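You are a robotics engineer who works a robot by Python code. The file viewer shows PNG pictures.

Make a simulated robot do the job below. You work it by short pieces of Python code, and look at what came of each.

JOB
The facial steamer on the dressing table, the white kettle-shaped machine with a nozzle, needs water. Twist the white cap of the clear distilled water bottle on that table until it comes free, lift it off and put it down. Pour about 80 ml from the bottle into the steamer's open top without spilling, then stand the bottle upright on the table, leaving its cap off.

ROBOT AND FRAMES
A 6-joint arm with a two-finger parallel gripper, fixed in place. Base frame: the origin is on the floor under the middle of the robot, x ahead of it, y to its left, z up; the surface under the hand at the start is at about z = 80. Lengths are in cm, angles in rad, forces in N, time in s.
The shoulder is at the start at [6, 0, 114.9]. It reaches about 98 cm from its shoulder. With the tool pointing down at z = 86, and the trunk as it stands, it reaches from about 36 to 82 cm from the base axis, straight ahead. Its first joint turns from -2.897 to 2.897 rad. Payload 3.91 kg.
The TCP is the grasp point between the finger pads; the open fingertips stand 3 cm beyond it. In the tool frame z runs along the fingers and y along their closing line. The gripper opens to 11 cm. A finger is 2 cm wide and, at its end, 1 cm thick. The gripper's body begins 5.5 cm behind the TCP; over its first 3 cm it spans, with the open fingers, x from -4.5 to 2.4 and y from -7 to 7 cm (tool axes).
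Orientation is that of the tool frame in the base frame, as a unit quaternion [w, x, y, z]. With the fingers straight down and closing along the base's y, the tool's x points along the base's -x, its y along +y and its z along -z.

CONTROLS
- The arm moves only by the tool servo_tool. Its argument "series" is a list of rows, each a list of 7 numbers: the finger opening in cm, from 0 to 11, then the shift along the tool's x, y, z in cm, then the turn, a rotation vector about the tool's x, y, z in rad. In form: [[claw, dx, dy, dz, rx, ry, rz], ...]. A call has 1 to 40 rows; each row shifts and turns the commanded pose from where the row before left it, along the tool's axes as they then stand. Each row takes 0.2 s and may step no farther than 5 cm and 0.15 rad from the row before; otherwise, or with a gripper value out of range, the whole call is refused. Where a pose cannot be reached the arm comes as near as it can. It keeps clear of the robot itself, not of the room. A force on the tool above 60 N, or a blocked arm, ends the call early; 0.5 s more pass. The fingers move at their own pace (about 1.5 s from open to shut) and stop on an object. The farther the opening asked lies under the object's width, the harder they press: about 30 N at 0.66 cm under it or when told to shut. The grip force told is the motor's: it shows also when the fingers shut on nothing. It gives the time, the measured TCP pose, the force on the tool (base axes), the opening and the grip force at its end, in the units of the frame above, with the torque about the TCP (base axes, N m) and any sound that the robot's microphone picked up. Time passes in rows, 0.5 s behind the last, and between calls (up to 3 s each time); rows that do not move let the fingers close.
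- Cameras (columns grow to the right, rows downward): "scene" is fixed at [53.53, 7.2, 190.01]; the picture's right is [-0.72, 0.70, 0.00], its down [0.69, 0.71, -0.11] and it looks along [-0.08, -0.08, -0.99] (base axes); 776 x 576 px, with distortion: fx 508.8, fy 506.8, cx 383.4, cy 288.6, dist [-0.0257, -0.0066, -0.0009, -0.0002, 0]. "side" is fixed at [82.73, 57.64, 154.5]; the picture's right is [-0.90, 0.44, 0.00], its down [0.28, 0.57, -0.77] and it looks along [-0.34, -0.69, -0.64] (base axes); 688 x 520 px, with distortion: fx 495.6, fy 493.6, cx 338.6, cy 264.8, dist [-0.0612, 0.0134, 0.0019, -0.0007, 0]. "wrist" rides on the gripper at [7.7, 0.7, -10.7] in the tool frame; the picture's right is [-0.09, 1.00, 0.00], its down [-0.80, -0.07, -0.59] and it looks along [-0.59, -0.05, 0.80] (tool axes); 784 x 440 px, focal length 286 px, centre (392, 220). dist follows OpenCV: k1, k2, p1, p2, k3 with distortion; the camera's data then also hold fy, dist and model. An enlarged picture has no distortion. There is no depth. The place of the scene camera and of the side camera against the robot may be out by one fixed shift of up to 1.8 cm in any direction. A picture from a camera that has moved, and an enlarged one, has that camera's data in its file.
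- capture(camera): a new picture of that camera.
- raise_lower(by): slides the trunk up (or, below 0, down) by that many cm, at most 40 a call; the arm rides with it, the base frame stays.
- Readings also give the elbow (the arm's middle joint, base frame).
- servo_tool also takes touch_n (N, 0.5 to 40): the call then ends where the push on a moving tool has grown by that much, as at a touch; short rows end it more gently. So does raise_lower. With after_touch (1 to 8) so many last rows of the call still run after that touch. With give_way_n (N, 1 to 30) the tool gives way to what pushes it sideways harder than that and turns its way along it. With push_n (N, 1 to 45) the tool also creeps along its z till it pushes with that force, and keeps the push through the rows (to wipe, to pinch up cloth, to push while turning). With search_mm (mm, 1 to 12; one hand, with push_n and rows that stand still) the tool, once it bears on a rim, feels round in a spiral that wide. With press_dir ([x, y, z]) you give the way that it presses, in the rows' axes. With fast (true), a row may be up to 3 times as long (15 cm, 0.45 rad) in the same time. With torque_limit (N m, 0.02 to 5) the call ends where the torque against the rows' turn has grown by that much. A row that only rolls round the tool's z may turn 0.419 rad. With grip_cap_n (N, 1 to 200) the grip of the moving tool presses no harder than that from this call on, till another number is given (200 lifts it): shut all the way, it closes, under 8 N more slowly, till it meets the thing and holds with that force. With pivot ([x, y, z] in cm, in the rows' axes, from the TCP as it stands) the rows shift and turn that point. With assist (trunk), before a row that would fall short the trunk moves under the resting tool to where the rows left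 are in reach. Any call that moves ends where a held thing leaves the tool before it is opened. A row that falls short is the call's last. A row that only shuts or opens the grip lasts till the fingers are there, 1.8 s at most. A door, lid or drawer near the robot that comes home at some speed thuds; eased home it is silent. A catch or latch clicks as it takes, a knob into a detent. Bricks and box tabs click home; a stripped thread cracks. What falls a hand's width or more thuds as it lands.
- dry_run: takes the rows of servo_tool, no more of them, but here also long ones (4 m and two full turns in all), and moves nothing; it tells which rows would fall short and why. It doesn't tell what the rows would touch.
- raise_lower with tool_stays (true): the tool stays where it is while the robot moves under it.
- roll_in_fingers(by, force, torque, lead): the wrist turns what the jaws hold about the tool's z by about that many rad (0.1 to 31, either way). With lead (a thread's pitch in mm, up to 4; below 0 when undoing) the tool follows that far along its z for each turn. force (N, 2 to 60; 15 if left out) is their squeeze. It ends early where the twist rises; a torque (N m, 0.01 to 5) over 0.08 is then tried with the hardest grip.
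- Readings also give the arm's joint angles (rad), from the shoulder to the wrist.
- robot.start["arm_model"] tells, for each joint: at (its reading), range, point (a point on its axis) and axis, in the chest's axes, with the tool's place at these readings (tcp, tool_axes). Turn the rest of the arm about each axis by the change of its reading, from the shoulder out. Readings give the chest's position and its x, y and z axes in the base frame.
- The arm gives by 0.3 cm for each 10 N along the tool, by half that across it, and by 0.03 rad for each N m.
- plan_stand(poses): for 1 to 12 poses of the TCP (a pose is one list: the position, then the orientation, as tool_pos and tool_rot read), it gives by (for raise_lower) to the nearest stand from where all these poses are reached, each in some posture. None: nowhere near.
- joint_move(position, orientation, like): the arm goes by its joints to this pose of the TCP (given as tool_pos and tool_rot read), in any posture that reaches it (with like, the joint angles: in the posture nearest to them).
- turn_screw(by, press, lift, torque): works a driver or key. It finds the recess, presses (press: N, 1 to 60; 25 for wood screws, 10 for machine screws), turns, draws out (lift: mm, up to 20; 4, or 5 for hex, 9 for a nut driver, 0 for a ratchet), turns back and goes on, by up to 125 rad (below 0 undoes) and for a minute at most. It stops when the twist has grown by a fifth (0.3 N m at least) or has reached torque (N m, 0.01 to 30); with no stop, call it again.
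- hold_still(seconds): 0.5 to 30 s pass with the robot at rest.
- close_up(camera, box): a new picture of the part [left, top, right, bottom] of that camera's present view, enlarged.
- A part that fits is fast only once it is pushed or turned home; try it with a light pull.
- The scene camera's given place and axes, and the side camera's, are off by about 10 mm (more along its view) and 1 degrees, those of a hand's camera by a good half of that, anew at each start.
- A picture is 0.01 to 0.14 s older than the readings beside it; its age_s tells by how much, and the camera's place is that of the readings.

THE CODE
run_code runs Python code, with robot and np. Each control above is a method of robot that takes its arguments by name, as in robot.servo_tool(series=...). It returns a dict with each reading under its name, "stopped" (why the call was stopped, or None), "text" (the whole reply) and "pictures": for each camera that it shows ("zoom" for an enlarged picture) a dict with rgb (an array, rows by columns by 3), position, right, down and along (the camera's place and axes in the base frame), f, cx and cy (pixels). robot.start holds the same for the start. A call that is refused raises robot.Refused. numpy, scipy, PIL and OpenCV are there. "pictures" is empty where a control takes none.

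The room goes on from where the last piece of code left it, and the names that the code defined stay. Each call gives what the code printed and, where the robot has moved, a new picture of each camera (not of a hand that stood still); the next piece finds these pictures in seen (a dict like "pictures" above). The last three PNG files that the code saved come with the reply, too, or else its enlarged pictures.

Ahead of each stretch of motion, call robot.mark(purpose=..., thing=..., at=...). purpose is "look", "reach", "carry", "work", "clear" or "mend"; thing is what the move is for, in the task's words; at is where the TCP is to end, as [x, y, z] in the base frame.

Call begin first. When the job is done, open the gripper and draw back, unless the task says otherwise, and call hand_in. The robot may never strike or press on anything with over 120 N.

Request:
begin()

```text
The code runs in /workdir/runs/start0.
clock: 0.0
tool_pos: [46.78, 14.34, 125.61]
tool_rot: [0.0, 0.0, 1.0, 0.0]
wrist_force: [-0.2, 0.3, 0.7]
torque: [0.02, -0.02, 0.03]
opening: 10.97
gripper_force: 0.1
joint angles: [-0.339, 0.082, 0.0, 1.817, 0.0, 1.244, 0.339]
elbow: [12.63, 2.3, 154.26]
trunk travel left (down, up): [-57.4, 3.6]
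chest position: [0.02, 0.02, 114.86]
chest axes: [[1.0, 0.0, -0.0001], [0.0, 1.0, 0.0], [0.0001, 0.0, 1.0]]
at 0 s; pictures: scene, wrist, side
```

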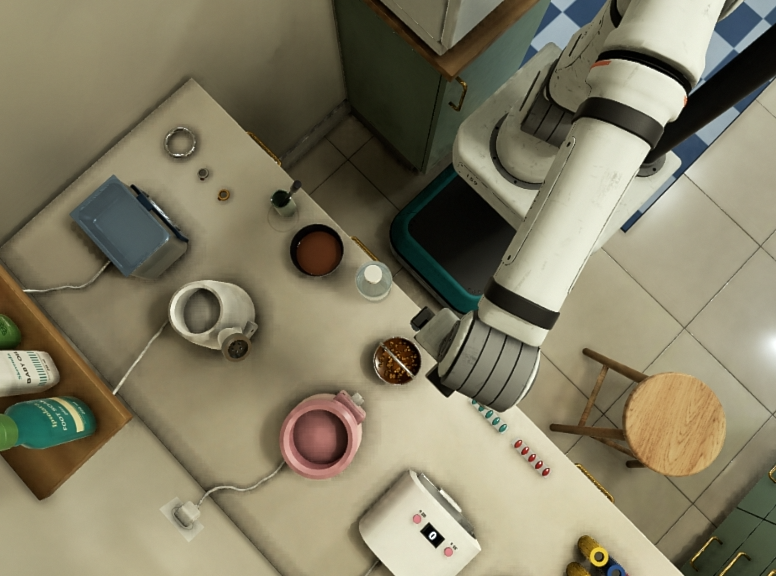

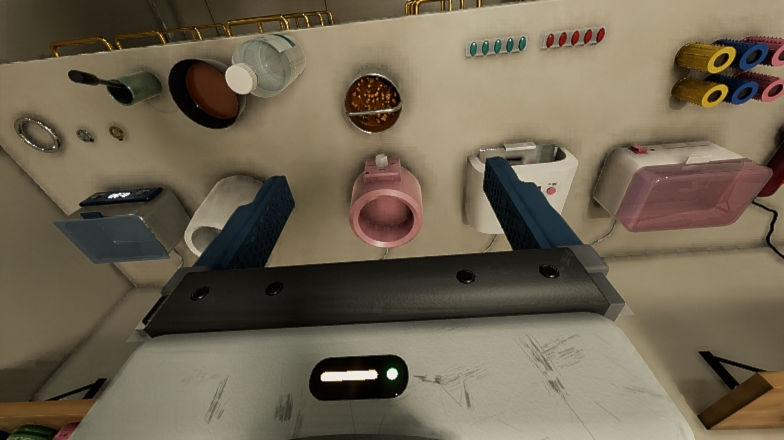

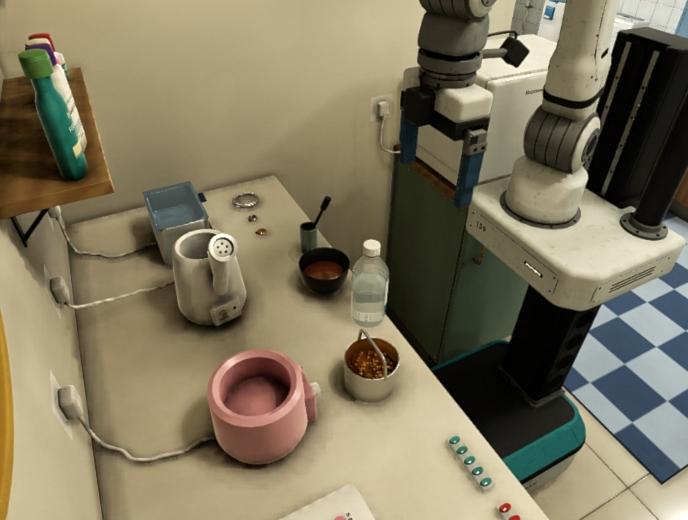

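```python
import json
print({k:(v if k not in('pictures',) else list(v)) for k,v in robot.start.items()})
for k,v in robot.start['pictures'].items():
    print(k,{a:b for a,b in v.items() if a!='rgb'})
from PIL import Image
r=robot.close_up(camera='side',box=[320,225,420,340]); Image.fromarray(r['pictures']['zoom']['rgb']).save('a.png'); z1=r['pictures']['zoom']
print({a:b for a,b in z1.items() if a!='rgb'}, z1['rgb'].shape)
r=robot.close_up(camera='side',box=[150,210,270,335]); Image.fromarray(r['pictures']['zoom']['rgb']).save('b.png'); z2=r['pictures']['zoom']
r=robot.close_up(camera='scene',box=[150,260,280,380]); Image.fromarray(r['pictures']['zoom']['rgb']).save('c.png'); z3=r['pictures']['zoom']
```

```text
{'stopped': None, 'text': 'clock: 0.0\ntool_pos: [46.78, 14.34, 125.61]\ntool_rot: [0.0, 0.0, 1.0, 0.0]\nwrist_force: [-0.2, 0.3, 0.7]\ntorque: [0.02, -0.02, 0.03]\nopening: 10.97\ngripper_force: 0.1\njoint angles: [-0.339, 0.082, 0.0, 1.817, 0.0, 1.244, 0.339]\nelbow: [12.63, 2.3, 154.26]\ntrunk travel left (down, up): [-57.4, 3.6]\nchest position: [0.02, 0.02, 114.86]\nchest axes: [[1.0, 0.0, -0.0001], [0.0, 1.0, 0.0], [0.0001, 0.0, 1.0]]', 'clock': 0.0, 'tool_pos': [46.78, 14.34, 125.61], 'tool_rot': [0.0, 0.0, 1.0, 0.0], 'wrist_force': [-0.2, 0.3, 0.7], 'torque': [0.02, -0.02, 0.03], 'opening': 10.97, 'gripper_force': 0.1, 'joint angles': [-0.339, 0.082, 0.0, 1.817, 0.0, 1.244, 0.339], 'elbow': [12.63, 2.3, 154.26], 'trunk travel left (down, up)': [-57.4, 3.6], 'chest position': [0.02, 0.02, 114.86], 'chest axes': [[1.0, 0.0, -0.0001], [0.0, 1.0, 0.0], [0.0001, 0.0, 1.0]], 'pictures': ['scene', 'wrist', 'side'], 'arm_model': {'at': [-0.33894, 0.08151, 0.0, 1.81654, 0.0, 1.24372, 0.33894], 'range': [[-2.86234, 2.86234], [-1.46608, 2.05949], [0.0, 0.0], [0.03491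, 2.56563], [-2.86234, 2.86234], [-2.00713, 2.00713], [-3.00197, 3.00197]], 'point': [[5.99, 0.0, -15.98], [5.99, 0.0, 0.02], [6.91, 0.32, 11.98], [12.61, 2.33, 39.58], [24.33, 6.46, 39.35], [46.8, 14.38, 31.27], [46.8, 14.38, 24.27]], 'axis': [[0.0001, 0.0, -1.0], [-0.3325, 0.9431, 0.0], [0.0, 0.0, 0.0], [-0.3325, 0.9431, 0.0], [0.8931, 0.3149, -0.3212], [-0.3325, 0.9431, 0.0], [0.0001, 0.0, -1.0]], 'slides': [False, False, False, False, False, False, False], 'tcp': [46.8, 14.38, 10.77], 'tool_axes': [[-1.0, 0.0, -0.0001], [0.0, 1.0, 0.0], [0.0001, 0.0, -1.0]]}}
scene {'position': array([ 53.53,   7.2 , 190.01]), 'right': array([-0.7169,  0.6972,  0.    ]), 'down': array([ 0.6926,  0.7122, -0.1141]), 'along': array([-0.0796, -0.0818, -0.9935]), 'f': 508.8, 'cx': 383.4, 'cy': 288.6, 'fy': 506.8, 'dist': array([-0.0257, -0.0066, -0.0009, -0.0002,  0.    ]), 'model': 'radial', 'age_s': 0.023}
wrist {'position': array([ 39.15,  14.92, 136.27]), 'right': array([ 8.670e-02,  9.962e-01, -2.000e-04]), 'down': array([ 0.8014, -0.0697,  0.594 ]), 'along': array([ 0.5918, -0.0517, -0.8044]), 'f': 286.3, 'cx': 392.0, 'cy': 220.0, 'age_s': 0.046}
side {'position': array([ 82.73,  57.64, 154.5 ]), 'right': array([-0.8956,  0.4448,  0.    ]), 'down': array([ 0.2837,  0.5713, -0.7702]), 'along': array([-0.3426, -0.6898, -0.6378]), 'f': 495.6, 'cx': 338.6, 'cy': 264.8, 'fy': 493.6, 'dist': array([-0.0612,  0.0134,  0.0019, -0.0007,  0.    ]), 'model': 'radial', 'age_s': 0.024}
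{'position': array([ 82.73,  57.64, 154.5 ]), 'right': array([-0.8956,  0.4448,  0.    ]), 'down': array([ 0.2837,  0.5713, -0.7702]), 'along': array([-0.3426, -0.6898, -0.6378]), 'f': 2210.0, 'cx': 203.5, 'cy': 178.6, 'age_s': 0.024} (516, 688, 3)
at 0 s; pictures: a.png, b.png, c.png
```

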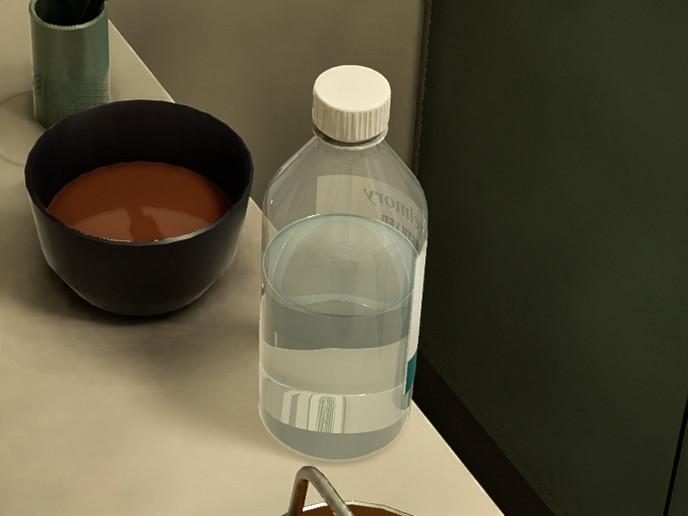

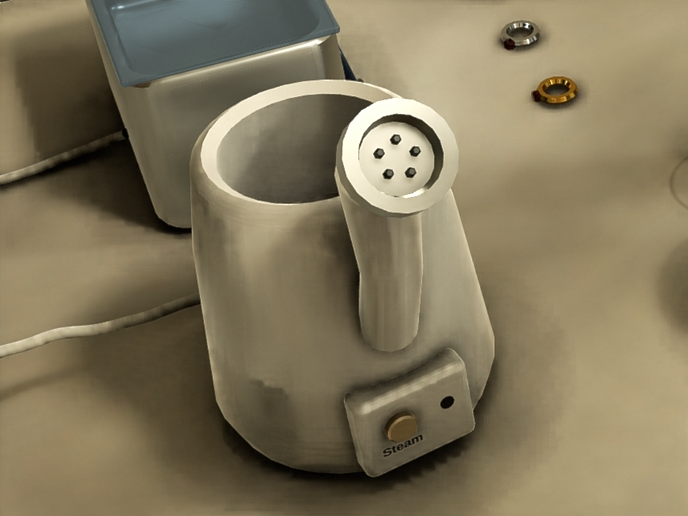

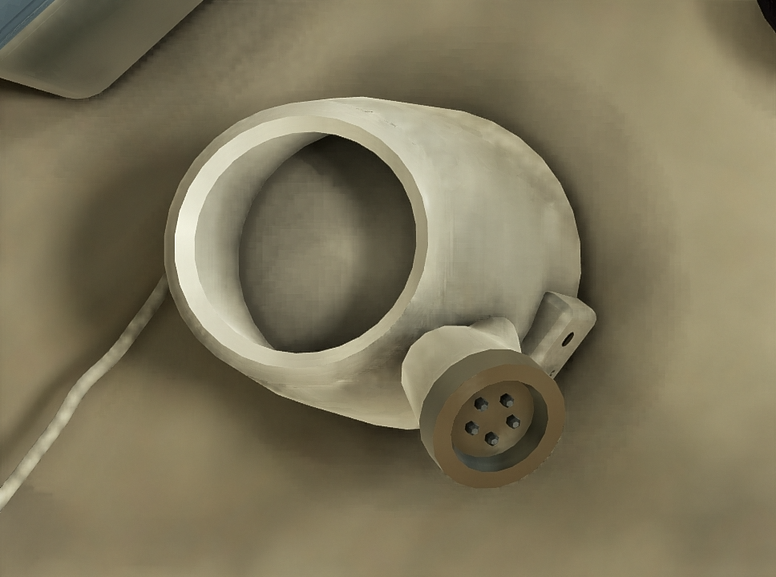

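```python
def zoom(cam,box,name):
    r=robot.close_up(camera=cam,box=box); z=r['pictures']['zoom']; Image.fromarray(z['rgb']).save(name); return z
z4=zoom('scene',[325,240,425,315],'a.png')
z5=zoom('wrist',[200,20,340,110],'b.png')
z6=zoom('scene',[250,170,450,400],'c.png')
for z in (z1,z2,z3,z4,z5,z6): print({a:b for a,b in z.items() if a!='rgb'}, z['rgb'].shape)
```

```text
{'position': array([ 82.73,  57.64, 154.5 ]), 'right': array([-0.8956,  0.4448,  0.    ]), 'down': array([ 0.2837,  0.5713, -0.7702]), 'along': array([-0.3426, -0.6898, -0.6378]), 'f': 2210.0, 'cx': 203.5, 'cy': 178.6, 'age_s': 0.024} (516, 688, 3)
{'position': array([ 82.73,  57.64, 154.5 ]), 'right': array([-0.8956,  0.4448,  0.    ]), 'down': array([ 0.2837,  0.5713, -0.7702]), 'along': array([-0.3426, -0.6898, -0.6378]), 'f': 2018.6, 'cx': 871.4, 'cy': 226.8, 'age_s': 0.024} (516, 688, 3)
{'position': array([ 53.53,   7.2 , 190.01]), 'right': array([-0.7169,  0.6972,  0.    ]), 'down': array([ 0.6926,  0.7122, -0.1141]), 'along': array([-0.0796, -0.0818, -0.9935]), 'f': 2421.7, 'cx': 1193.4, 'cy': 136.9, 'age_s': 0.023} (577, 776, 3)
{'position': array([ 53.53,   7.2 , 190.01]), 'right': array([-0.7169,  0.6972,  0.    ]), 'down': array([ 0.6926,  0.7122, -0.1141]), 'along': array([-0.0796, -0.0818, -0.9935]), 'f': 3901.4, 'cx': 452.3, 'cy': 373.9, 'age_s': 0.023} (577, 776, 3)
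{'position': array([ 39.15,  14.92, 136.27]), 'right': array([ 8.670e-02,  9.962e-01, -2.000e-04]), 'down': array([ 0.8014, -0.0697,  0.594 ]), 'along': array([ 0.5918, -0.0517, -0.8044]), 'f': 1399.8, 'cx': 988.4, 'cy': 977.8, 'age_s': 0.046} (440, 784, 3)
{'position': array([ 53.53,   7.2 , 190.01]), 'right': array([-0.7169,  0.6972,  0.    ]), 'down': array([ 0.6926,  0.7122, -0.1141]), 'along': array([-0.0796, -0.0818, -0.9935]), 'f': 1268.2, 'cx': 471.5, 'cy': 297.3, 'age_s': 0.023} (577, 776, 3)
at 0 s; pictures: a.png, b.png, c.png
```

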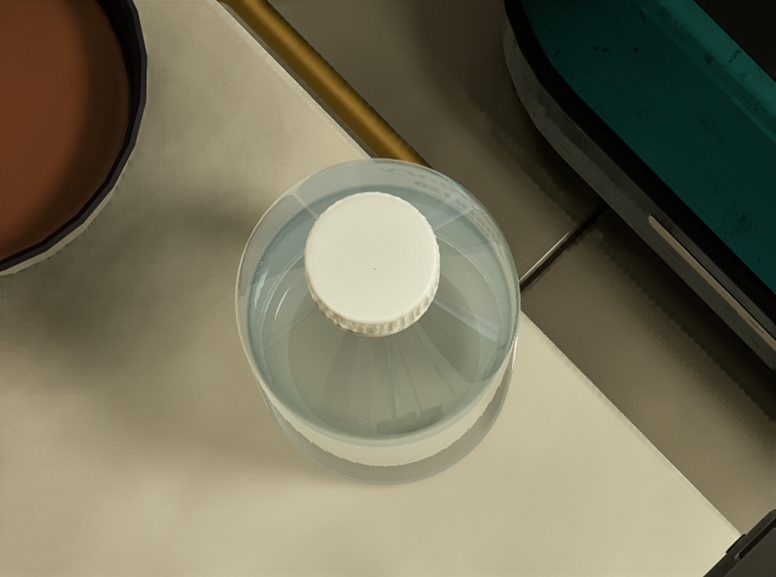

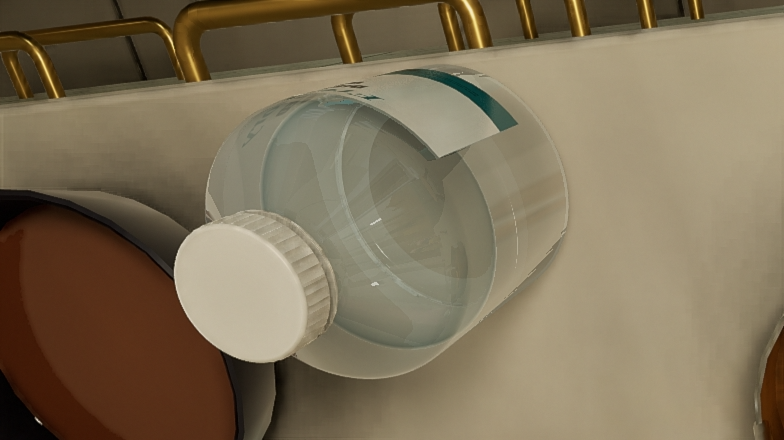

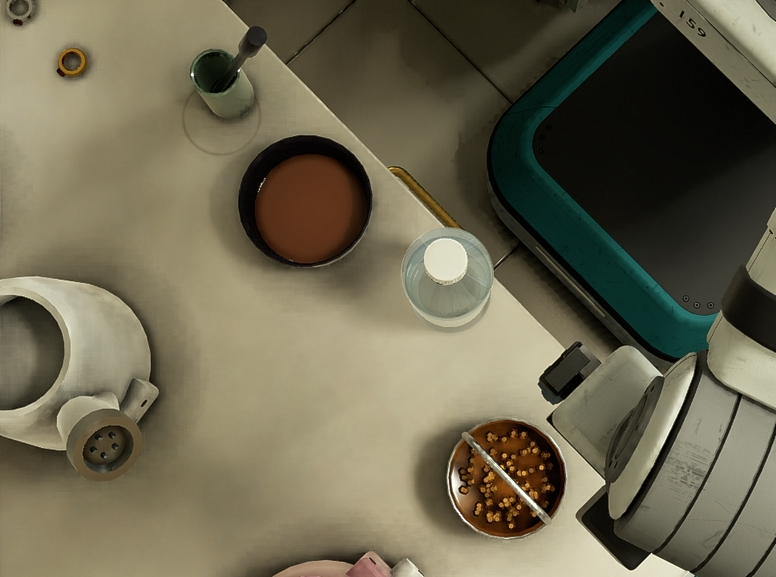

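```python
import cv2
from scipy.spatial.transform import Rotation as Rot
def ray(c,u,v):
    f=c['f']; fy=c.get('fy',f)
    if 'dist' in c:
        K=np.array([[f,0,c['cx']],[0,fy,c['cy']],[0,0,1.]])
        x,y=cv2.undistortPoints(np.array([[[u,v]]],float),K,np.array(c['dist'],float))[0,0]
    else: x,y=(u-c['cx'])/f,(v-c['cy'])/fy
    d=x*np.array(c['right'])+y*np.array(c['down'])+np.array(c['along']); return np.array(c['position'],float),d/np.linalg.norm(d)
def proj(c,P):
    P=np.atleast_2d(P)-c['position']; z=P@c['along']; x=P@c['right']/z; y=P@c['down']/z
    if 'dist' in c:
        k1,k2,p1,p2,k3=c['dist']; r2=x*x+y*y; s=1+k1*r2+k2*r2*r2
        x,y=x*s+2*p1*x*y+p2*(r2+2*x*x), y*s+p1*(r2+2*y*y)+2*p2*x*y
    return np.c_[c['cx']+c['f']*x,c['cy']+c.get('fy',c['f'])*y]
def tri(obs):
    A=np.zeros((3,3));b=np.zeros(3);R=[ray(*o) for o in obs]
    for p,d in R:
        M=np.eye(3)-np.outer(d,d);A+=M;b+=M@p
    X=np.linalg.solve(A,b)
    return X.round(2),[round(float(np.linalg.norm(np.cross(X-p,d))),2) for p,d in R]
def onz(c,u,v,z):
    p,d=ray(c,u,v); return (p+d*(z-p[2])/d[2]).round(2)
S=robot.start['pictures']
o=[(z1,352,87.5),(z4,372,257),(z5,240,291)]
print('cap',tri(o),tri(o[:2]),tri(o[1:]),tri([o[0],o[2]]))
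print('nozzle',tri([(z2,397,158),(z3,493,420)]))
print('gold ring',tri([(z2,557,90),(z6,72,62)]),tri([(z2,557,90),(z6,72,62),(S['wrist'],117,132)]))
print('steamer',tri([(z2,312,148),(z3,305,242)]))
z7=zoom('side',[380,60,540,220],'a.png')
z8=zoom('wrist',[0,60,300,280],'b.png')
z9=zoom('scene',[390,290,560,490],'c.png')
```

```text
cap (array([45.09, -3.77, 99.49]), [0.47, 0.65, 0.83]) (array([ 45.75,  -3.42, 100.38]), [0.04, 0.04]) (array([45.02, -4.07, 97.75]), [0.62, 0.62]) (array([44.65, -4.29, 99.01]), [0.54, 0.54])
nozzle (array([ 71.18,  -9.84, 103.9 ]), [0.21, 0.21])
gold ring (array([ 55.4 , -40.78,  82.31]), [0.1, 0.1]) (array([ 54.84, -41.67,  80.66]), [0.77, 0.69, 1.03])
steamer (array([ 73.06, -21.14,  97.34]), [0.29, 0.29])
at 0 s; pictures: a.png, b.png, c.png
```

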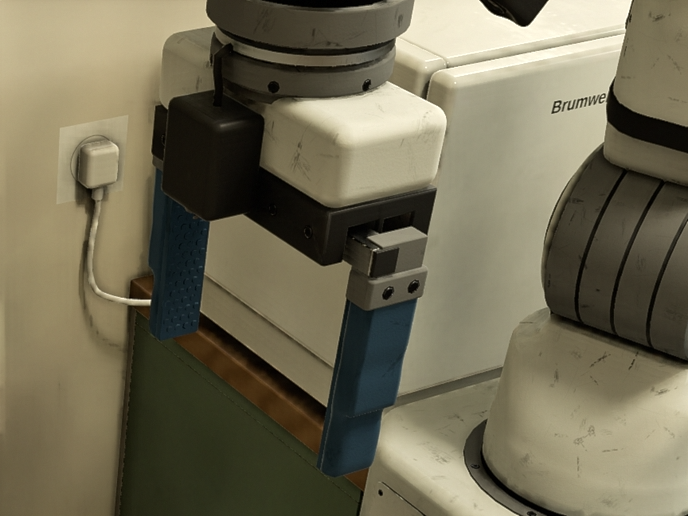

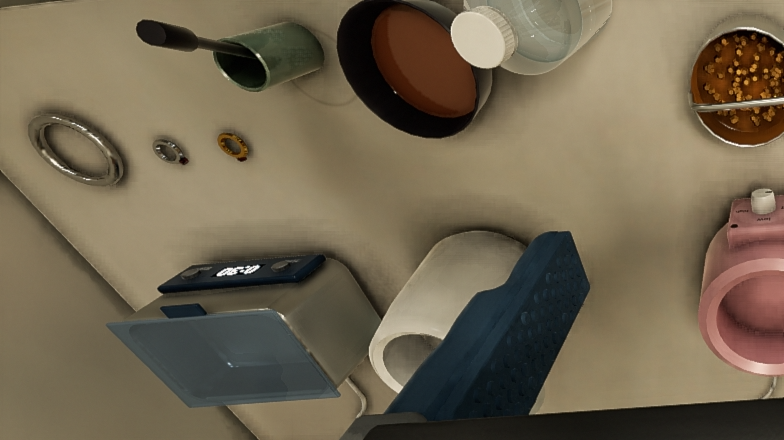

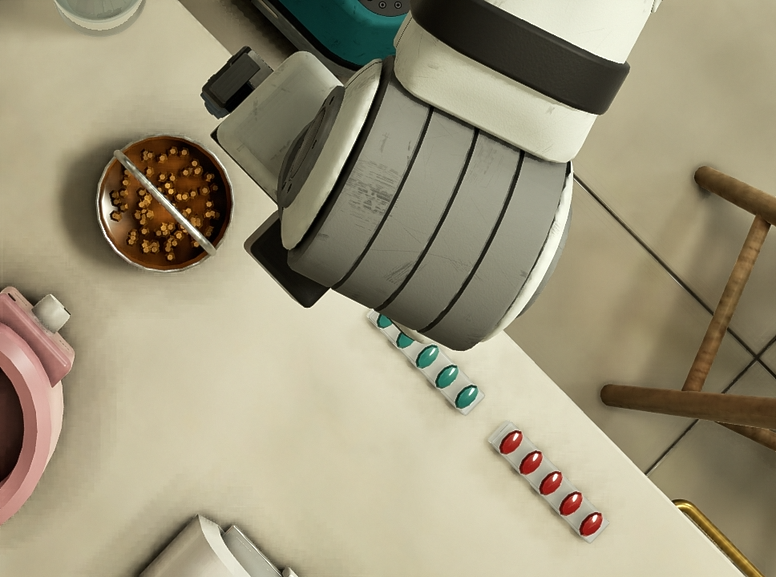

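```python
from PIL import ImageDraw
def Rq(q): return Rot.from_quat([q[1],q[2],q[3],q[0]]).as_matrix()
def tips(pos,q,op):
    R=Rq(q);P=[]
    for s in(-1,1):
        for (x,y) in[(-1,0),(1,0),(1,1),(-1,1)]:
            P.append(np.array(pos)+R@np.array([x,s*(op/2+y),3]))
    return np.array(P)
def draw(c,P,name,col='red',sc=1,lines=None):
    im=Image.fromarray(c['rgb']); im=im.resize((im.width*sc,im.height*sc),Image.LANCZOS); d=ImageDraw.Draw(im)
    for u,v in (proj(c,P)+.5)*sc-.5: d.ellipse([u-1.5,v-1.5,u+1.5,v+1.5],fill=col)
    im.save(name)
st=robot.start
T=tips(st['tool_pos'],st['tool_rot'],st['opening'])
z10=zoom('side',[390,140,490,215],'a.png')
draw(z10,T,'a.png'); draw(S['wrist'],T,'b.png',sc=2)
print(T,proj(z10,T),proj(S['wrist'],T))
```

```text
[[ 47.78    8.855 122.61 ]
 [ 45.78    8.855 122.61 ]
 [ 45.78    7.855 122.61 ]
 [ 47.78    7.855 122.61 ]
 [ 47.78   19.825 122.61 ]
 [ 45.78   19.825 122.61 ]
 [ 45.78   20.825 122.61 ]
 [ 47.78   20.825 122.61 ]] [[141.26263292 184.79100989]
 [225.79983031 163.29851604]
 [197.96437476 142.09903697]
 [114.01589392 163.15118272]
 [482.4203617  455.74432622]
 [573.82820892 428.3568807 ]
 [610.03969299 455.93554192]
 [517.96918503 483.97781108]] [[299.68342555 206.47394685]
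 [289.2461709  175.28302626]
 [270.92452958 176.7405755 ]
 [282.64642091 207.72872546]
 [493.88035092 192.17130659]
 [498.72005891 158.61866193]
 [518.62424487 157.03521585]
 [512.27670073 190.81641195]]
at 0 s; pictures: a.png, b.png
```

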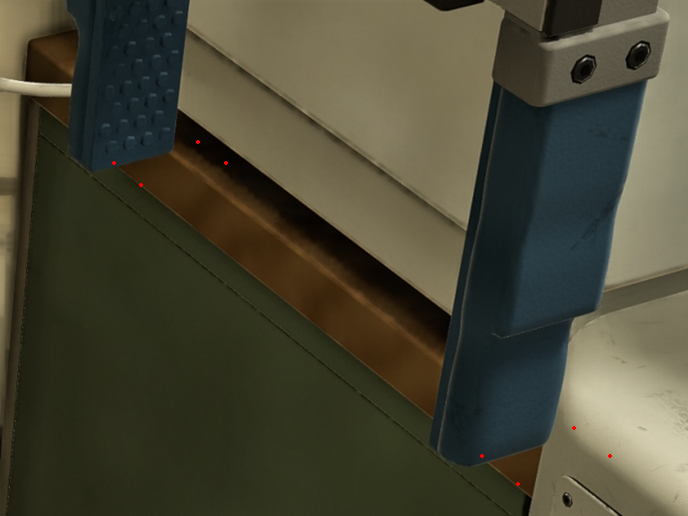

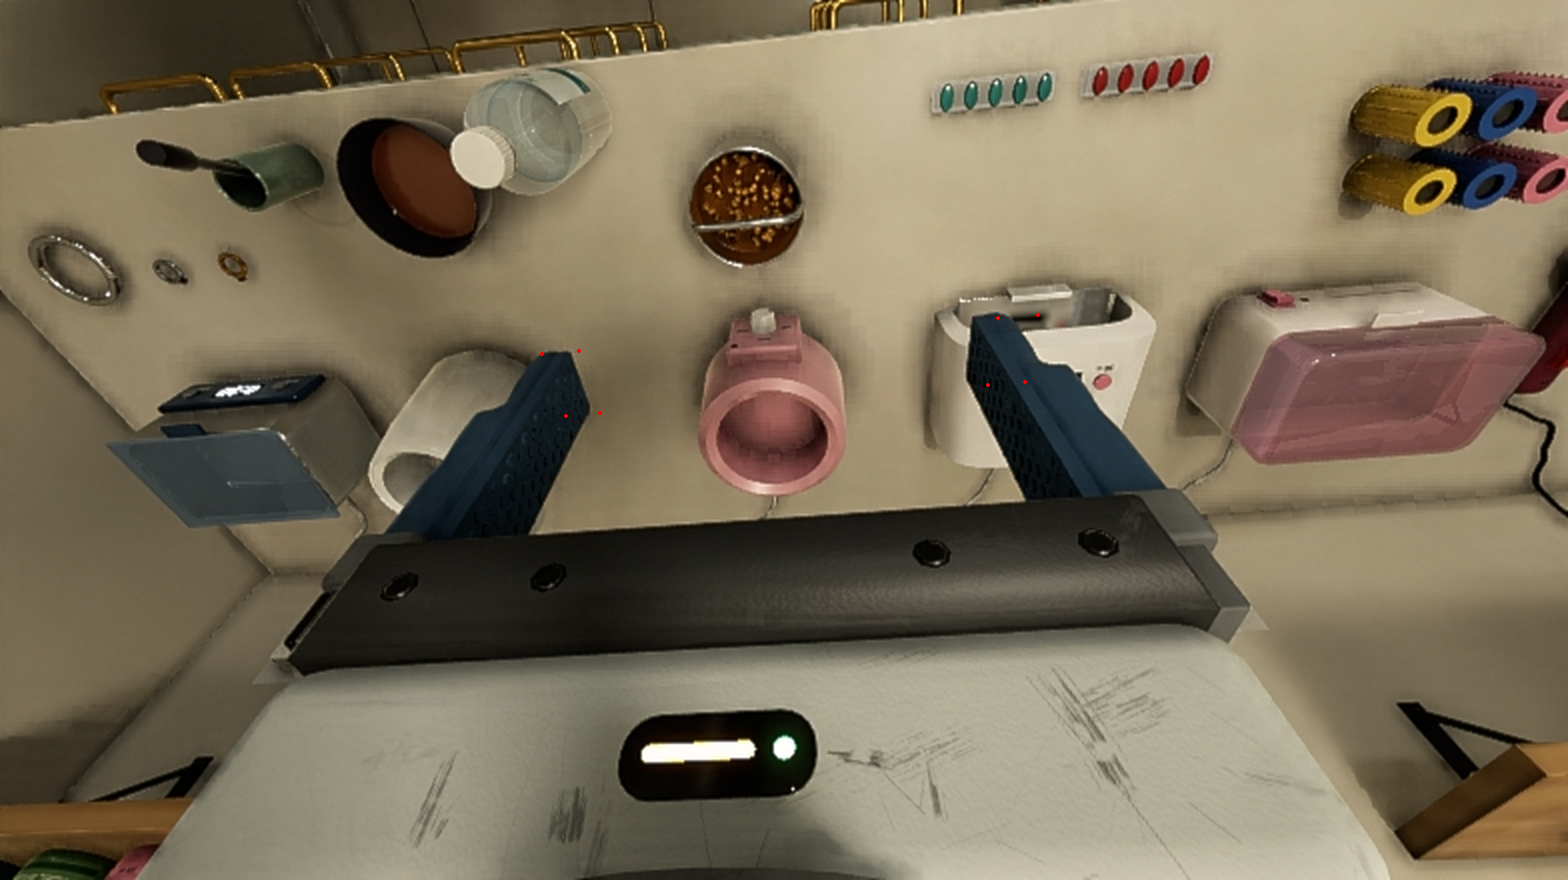

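```python
z11=zoom('side',[420,420,540,520],'a.png')
z12=zoom('wrist',[450,0,630,100],'b.png')
z13=zoom('side',[130,160,350,290],'c.png')
```

```text
at 0 s; pictures: a.png, b.png, c.png
```

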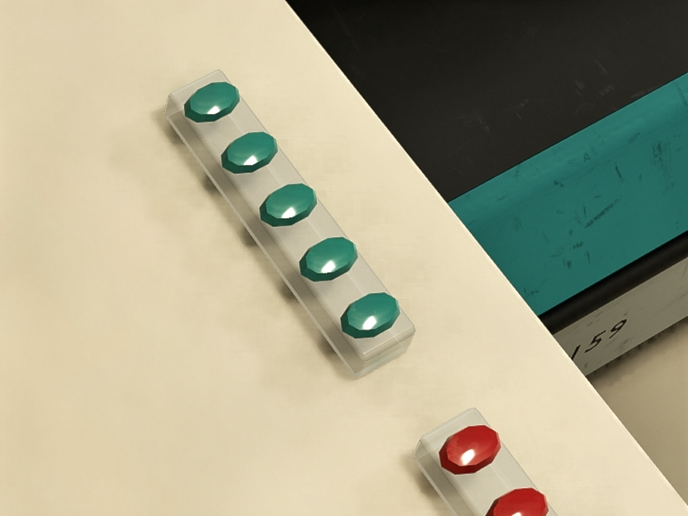

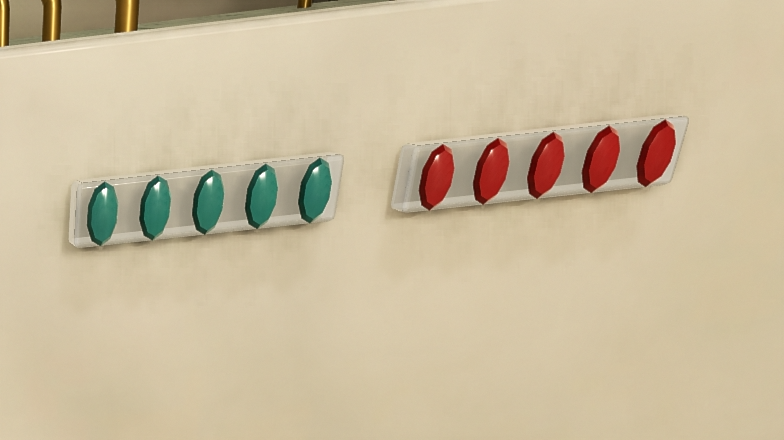

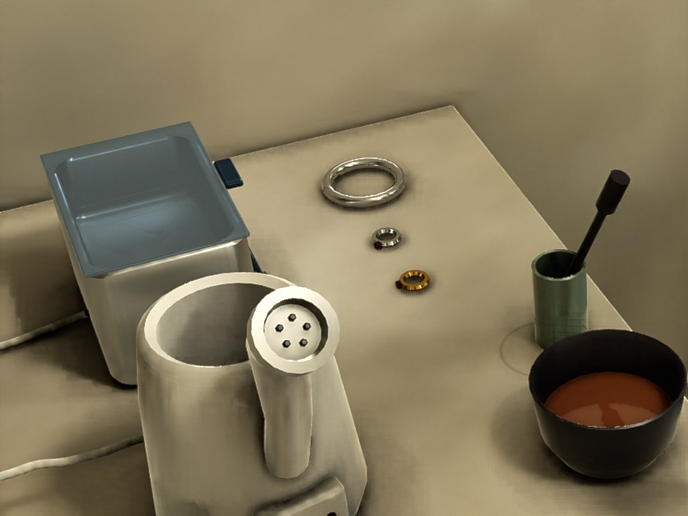

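```python
z14=zoom('scene',[50,60,330,290],'a.png')
z15=zoom('wrist',[240,140,400,230],'b.png')
z16=zoom('wrist',[440,130,600,220],'c.png')
```

```text
at 0 s; pictures: a.png, b.png, c.png
```

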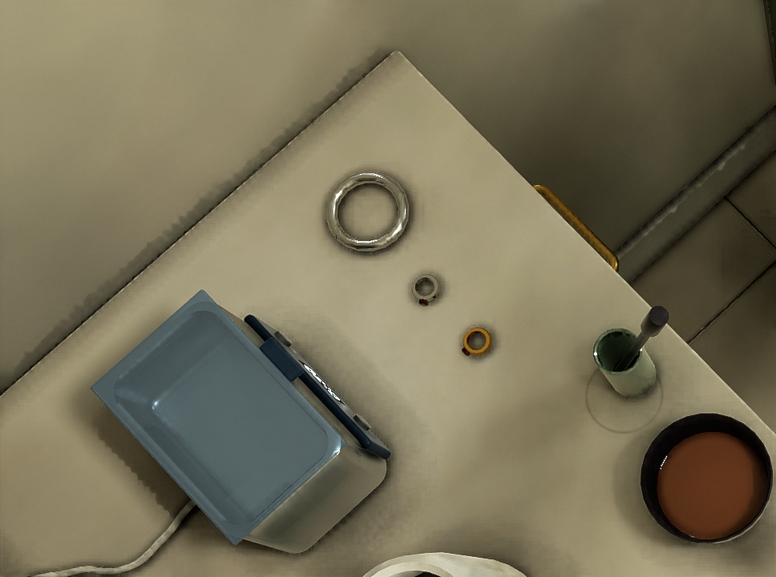

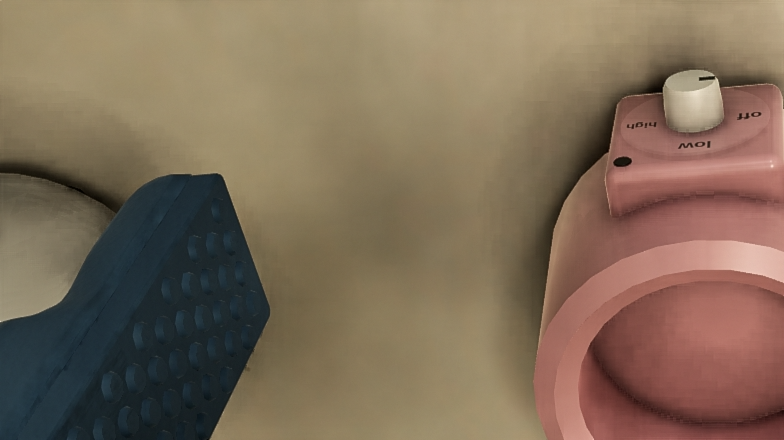

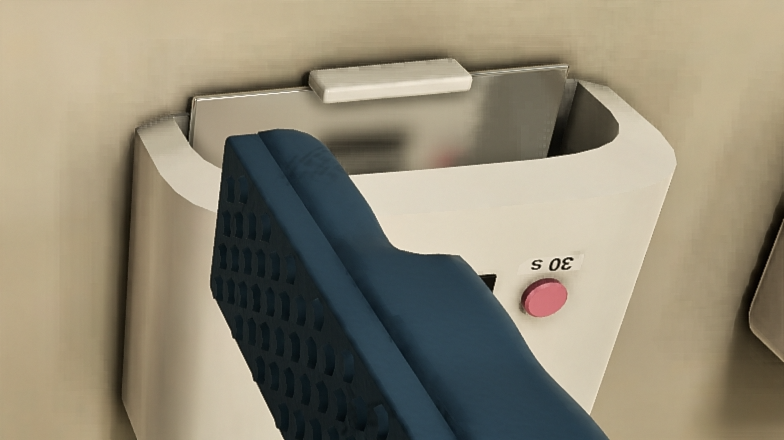

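```python
from scipy.optimize import least_squares
for z in(z1,z2,z7,z10,z11,z13,S['side']): z['cam']='side'
for z in(z3,z4,z6,z9,z14,S['scene']): z['cam']='scene'
for z in(z5,z8,z12,z15,z16,S['wrist']): z['cam']='wrist'
def zoom(cam,box,name=None):
    r=robot.close_up(camera=cam,box=[int(b) for b in box]); z=r['pictures']['zoom']; z['cam']=cam
    if name: Image.fromarray(z['rgb']).save(name)
    return z
pts={
'cap':[(z1,352,87.5),(z4,372,257),(z5,240,291)],
'gold':[(z2,557,89),(z6,72,62),(z8,233,145)],
'silver':[(z2,520,33),(z14,425,288),(z8,168,150)],
'bangle':[(z13,364,181),(z14,368,211),(z8,76,149)],
'corner':[(z13,453,105),(z14,398,51)],
'brush':[(z13,620,177),(z14,659,315),(z8,150,32)],
'nozzle':[(z2,397,158),(z3,493,420)],
'lidA':[(z13,191,122),(z14,203,290),(z8,107,324)],
'lidB':[(z13,40,156),(z14,91,387),(z8,190,407)],
'lidC':[(z13,86,278),(z14,236,544),(z8,341,397)],
't5':[(z11,370,315),(z9,467,397),(z12,315,191)],
't3':[(z11,288,204),(z9,427,357),(z12,208,202)],
'r1':[(z11,470,449),(z9,511,442),(z12,436,177)],
'r5':[(z9,591,524),(z12,656,153)],
't1':[(z11,212,102),(z12,103,213)],
}
known=[(z15,221,173,T[1]),(z15,271,313,T[0]),(z16,226,137,T[5]),(z16,210,288,T[4]),(z10,92,171,T[0]),(z10,173,151,T[1]),(z10,430,445,T[4])]
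CI={'scene':0,'side':1,'wrist':2}
def corr(c,x=None):
    if x is None: x=CAL
    i=CI[c['cam']]; p=x[6*i:6*i+6]
    M=np.c_[c['right'],c['down'],c['along']]
    M2=M@Rot.from_rotvec(p[3:]).as_matrix()
    d=dict(c); d['position']=c['position']+M@p[:3]+(x[18:21] if i<2 else 0); d['right'],d['down'],d['along']=M2.T
    return d
def solve(extra=None):
    names=list(pts); x0=np.r_[np.zeros(21),np.concatenate([tri(pts[n])[0] for n in names])]
    def res(x):
        r=[]
        for i in range(3):
            s=[.6,.6,1.0,.011,.011,.011] if i<2 else [.35,.35,.5,.006,.006,.006]
            r+=list(x[6*i:6*i+6]/s)
        r+=list(x[18:21]/.8)
        P={n:x[21+3*j:24+3*j] for j,n in enumerate(names)}
        for n in names:
            for c,u,v in pts[n]:
                r+=list((proj(corr(c,x),P[n])[0]-[u,v])/c['f']/(0.0009 if c['cam']!='wrist' else 0.0015))
        for c,u,v,X in known:
            D=np.linalg.norm(X-c['position'])
            r+=list((proj(corr(c,x),X)[0]-[u,v])/c['f']*D/0.08)
        if extra: r+=extra(P)
        return np.array(r)
    s=least_squares(res,x0); cov=np.linalg.inv(s.jac.T@s.jac); sd=np.sqrt(np.diag(cov))
    print('cost',s.cost,len(s.fun),len(x0)); print(s.x[:18].reshape(3,6).round(3),s.x[18:21].round(2))
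    for j,n in enumerate(names): print(n,s.x[21+3*j:24+3*j].round(2),sd[21+3*j:24+3*j].round(2))
    return s.x[:21],{n:s.x[21+3*j:24+3*j] for j,n in enumerate(names)}
lvl=lambda P:[(P['t1'][2]-P['r5'][2])/.03,(P['lidA'][2]-P['lidB'][2])/.05,(P['lidC'][2]-P['lidB'][2])/.05,(P['gold'][2]-.3-P['corner'][2])/.2,(P['t3'][2]-1.1-P['corner'][2])/.4]
CAL,PT=solve(lvl)
```

```text
cost 11.061444100173684 122 66
[[ 0.112  0.156  0.897  0.012  0.004 -0.004]
 [ 0.194 -0.268 -0.219 -0.006  0.005 -0.003]
 [ 0.52   0.094 -0.569 -0.004 -0.005  0.003]] [-0.39  0.27 -0.15]
cap [44.23 -3.6  99.14] [0.13 0.18 0.25]
gold [ 53.93 -41.42  80.53] [0.28 0.57 0.48]
silver [ 53.91 -48.51  80.34] [0.29 0.64 0.49]
bangle [ 52.88 -57.39  80.57] [0.32 0.73 0.5 ]
corner [ 40.73 -67.31  80.23] [0.37 0.84 0.5 ]
brush [ 42.31 -26.4   95.76] [0.2  0.38 0.31]
nozzle [ 69.99  -9.93 102.79] [0.22 0.26 0.24]
lidA [ 66.94 -55.05  91.4 ] [0.32 0.64 0.38]
lidB [ 78.64 -55.08  91.39] [0.37 0.65 0.38]
lidC [ 78.57 -37.3   91.39] [0.33 0.49 0.38]
t5 [45.79 36.27 81.56] [0.2  0.21 0.42]
t3 [45.79 32.29 81.56] [0.2  0.19 0.42]
r1 [45.75 40.73 81.51] [0.21 0.23 0.43]
r5 [45.72 48.67 81.56] [0.23 0.3  0.42]
t1 [45.79 28.33 81.56] [0.19 0.17 0.41]
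at 0 s; pictures: none, as the robot has not moved
```

```python
def circ(c,r,z,n=60):
    a=np.linspace(0,2*np.pi,n,endpoint=False); return np.c_[c[0]+r*np.cos(a),c[1]+r*np.sin(a),np.full(n,z)]
def draw(c,P,name,col='red',sc=1,crop=None):
    im=Image.fromarray(c['rgb']); im=im.resize((im.width*sc,im.height*sc),Image.LANCZOS); d=ImageDraw.Draw(im)
    for u,v in (proj(corr(c),P)+.5)*sc-.5: d.ellipse([u-1,v-1,u+1,v+1],fill=col)
    if crop: im=im.crop([sc*a for a in crop])
    im.save(name)
B=PT['cap'][:2]
prof=[(1.65,99.14),(1.65,97.4),(3.65,92.5),(3.65,90.3),(3.65,80.8)]
P=np.vstack([circ(B,r,z) for r,z in prof])
draw(z1,P,'a.png',sc=2,crop=[200,40,500,490]); draw(z4,P,'b.png',sc=2,crop=[200,130,560,510]); draw(z5,P,'c.png',sc=2,crop=[150,30,600,400])
```

```text
at 0 s; pictures: a.png, b.png, c.png
```

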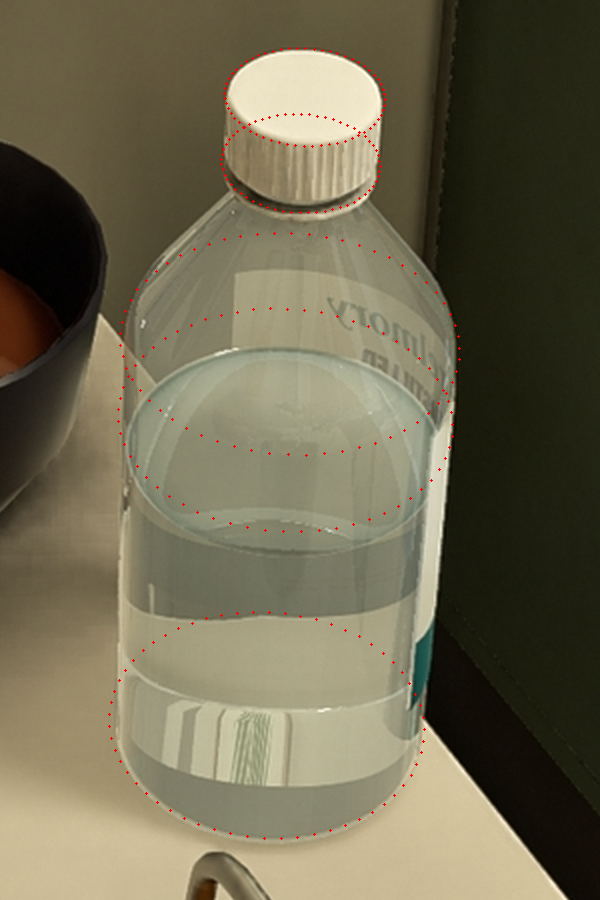

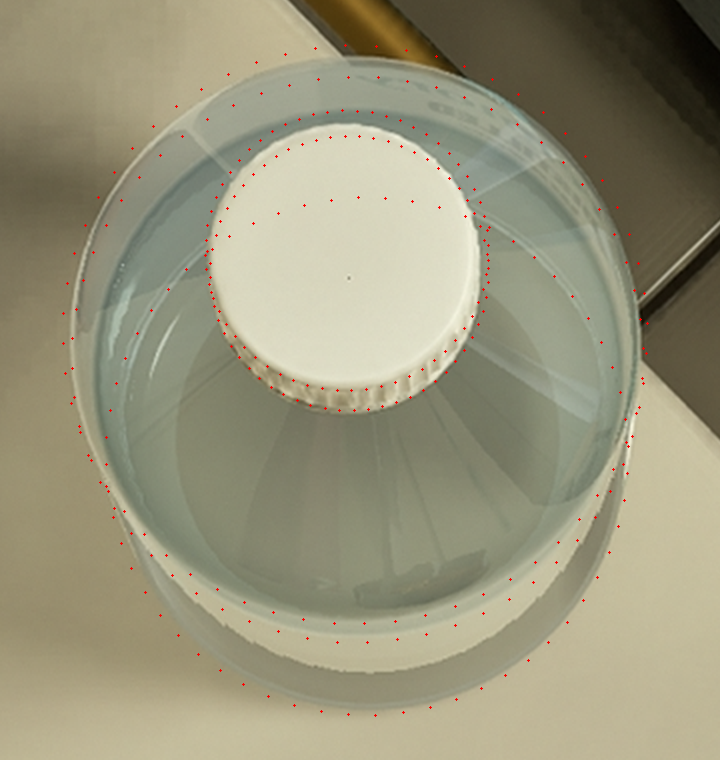

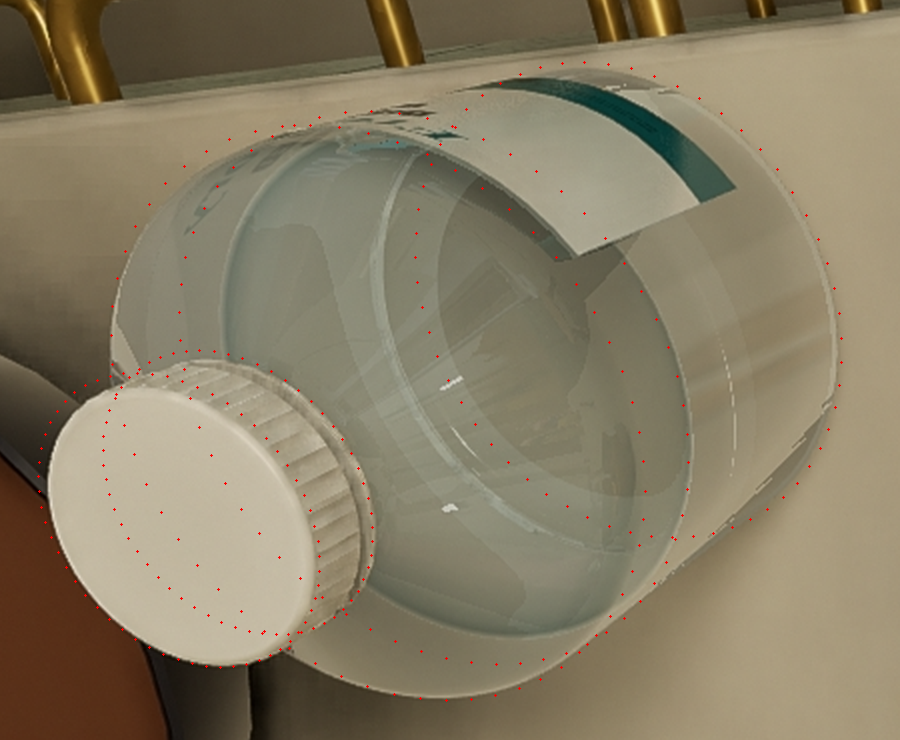

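```python
z17=zoom('side',[340,232,404,300])
prof=[(1.6,99.14),(1.6,97.55),(1.55,97.0),(3.55,92.5),(3.38,89.4),(3.55,80.7)]
P=np.vstack([circ(B,r,z,40) for r,z in prof])
draw(z1,P,'a.png',sc=3,crop=[230,40,460,490]); draw(z5,P,'c.png',sc=2,crop=[150,30,600,400])
im=Image.fromarray(z17['rgb']); im.resize((im.width*2,im.height*2),Image.LANCZOS).save('b.png')
```

```text
at 0 s; pictures: a.png, c.png, b.png
```

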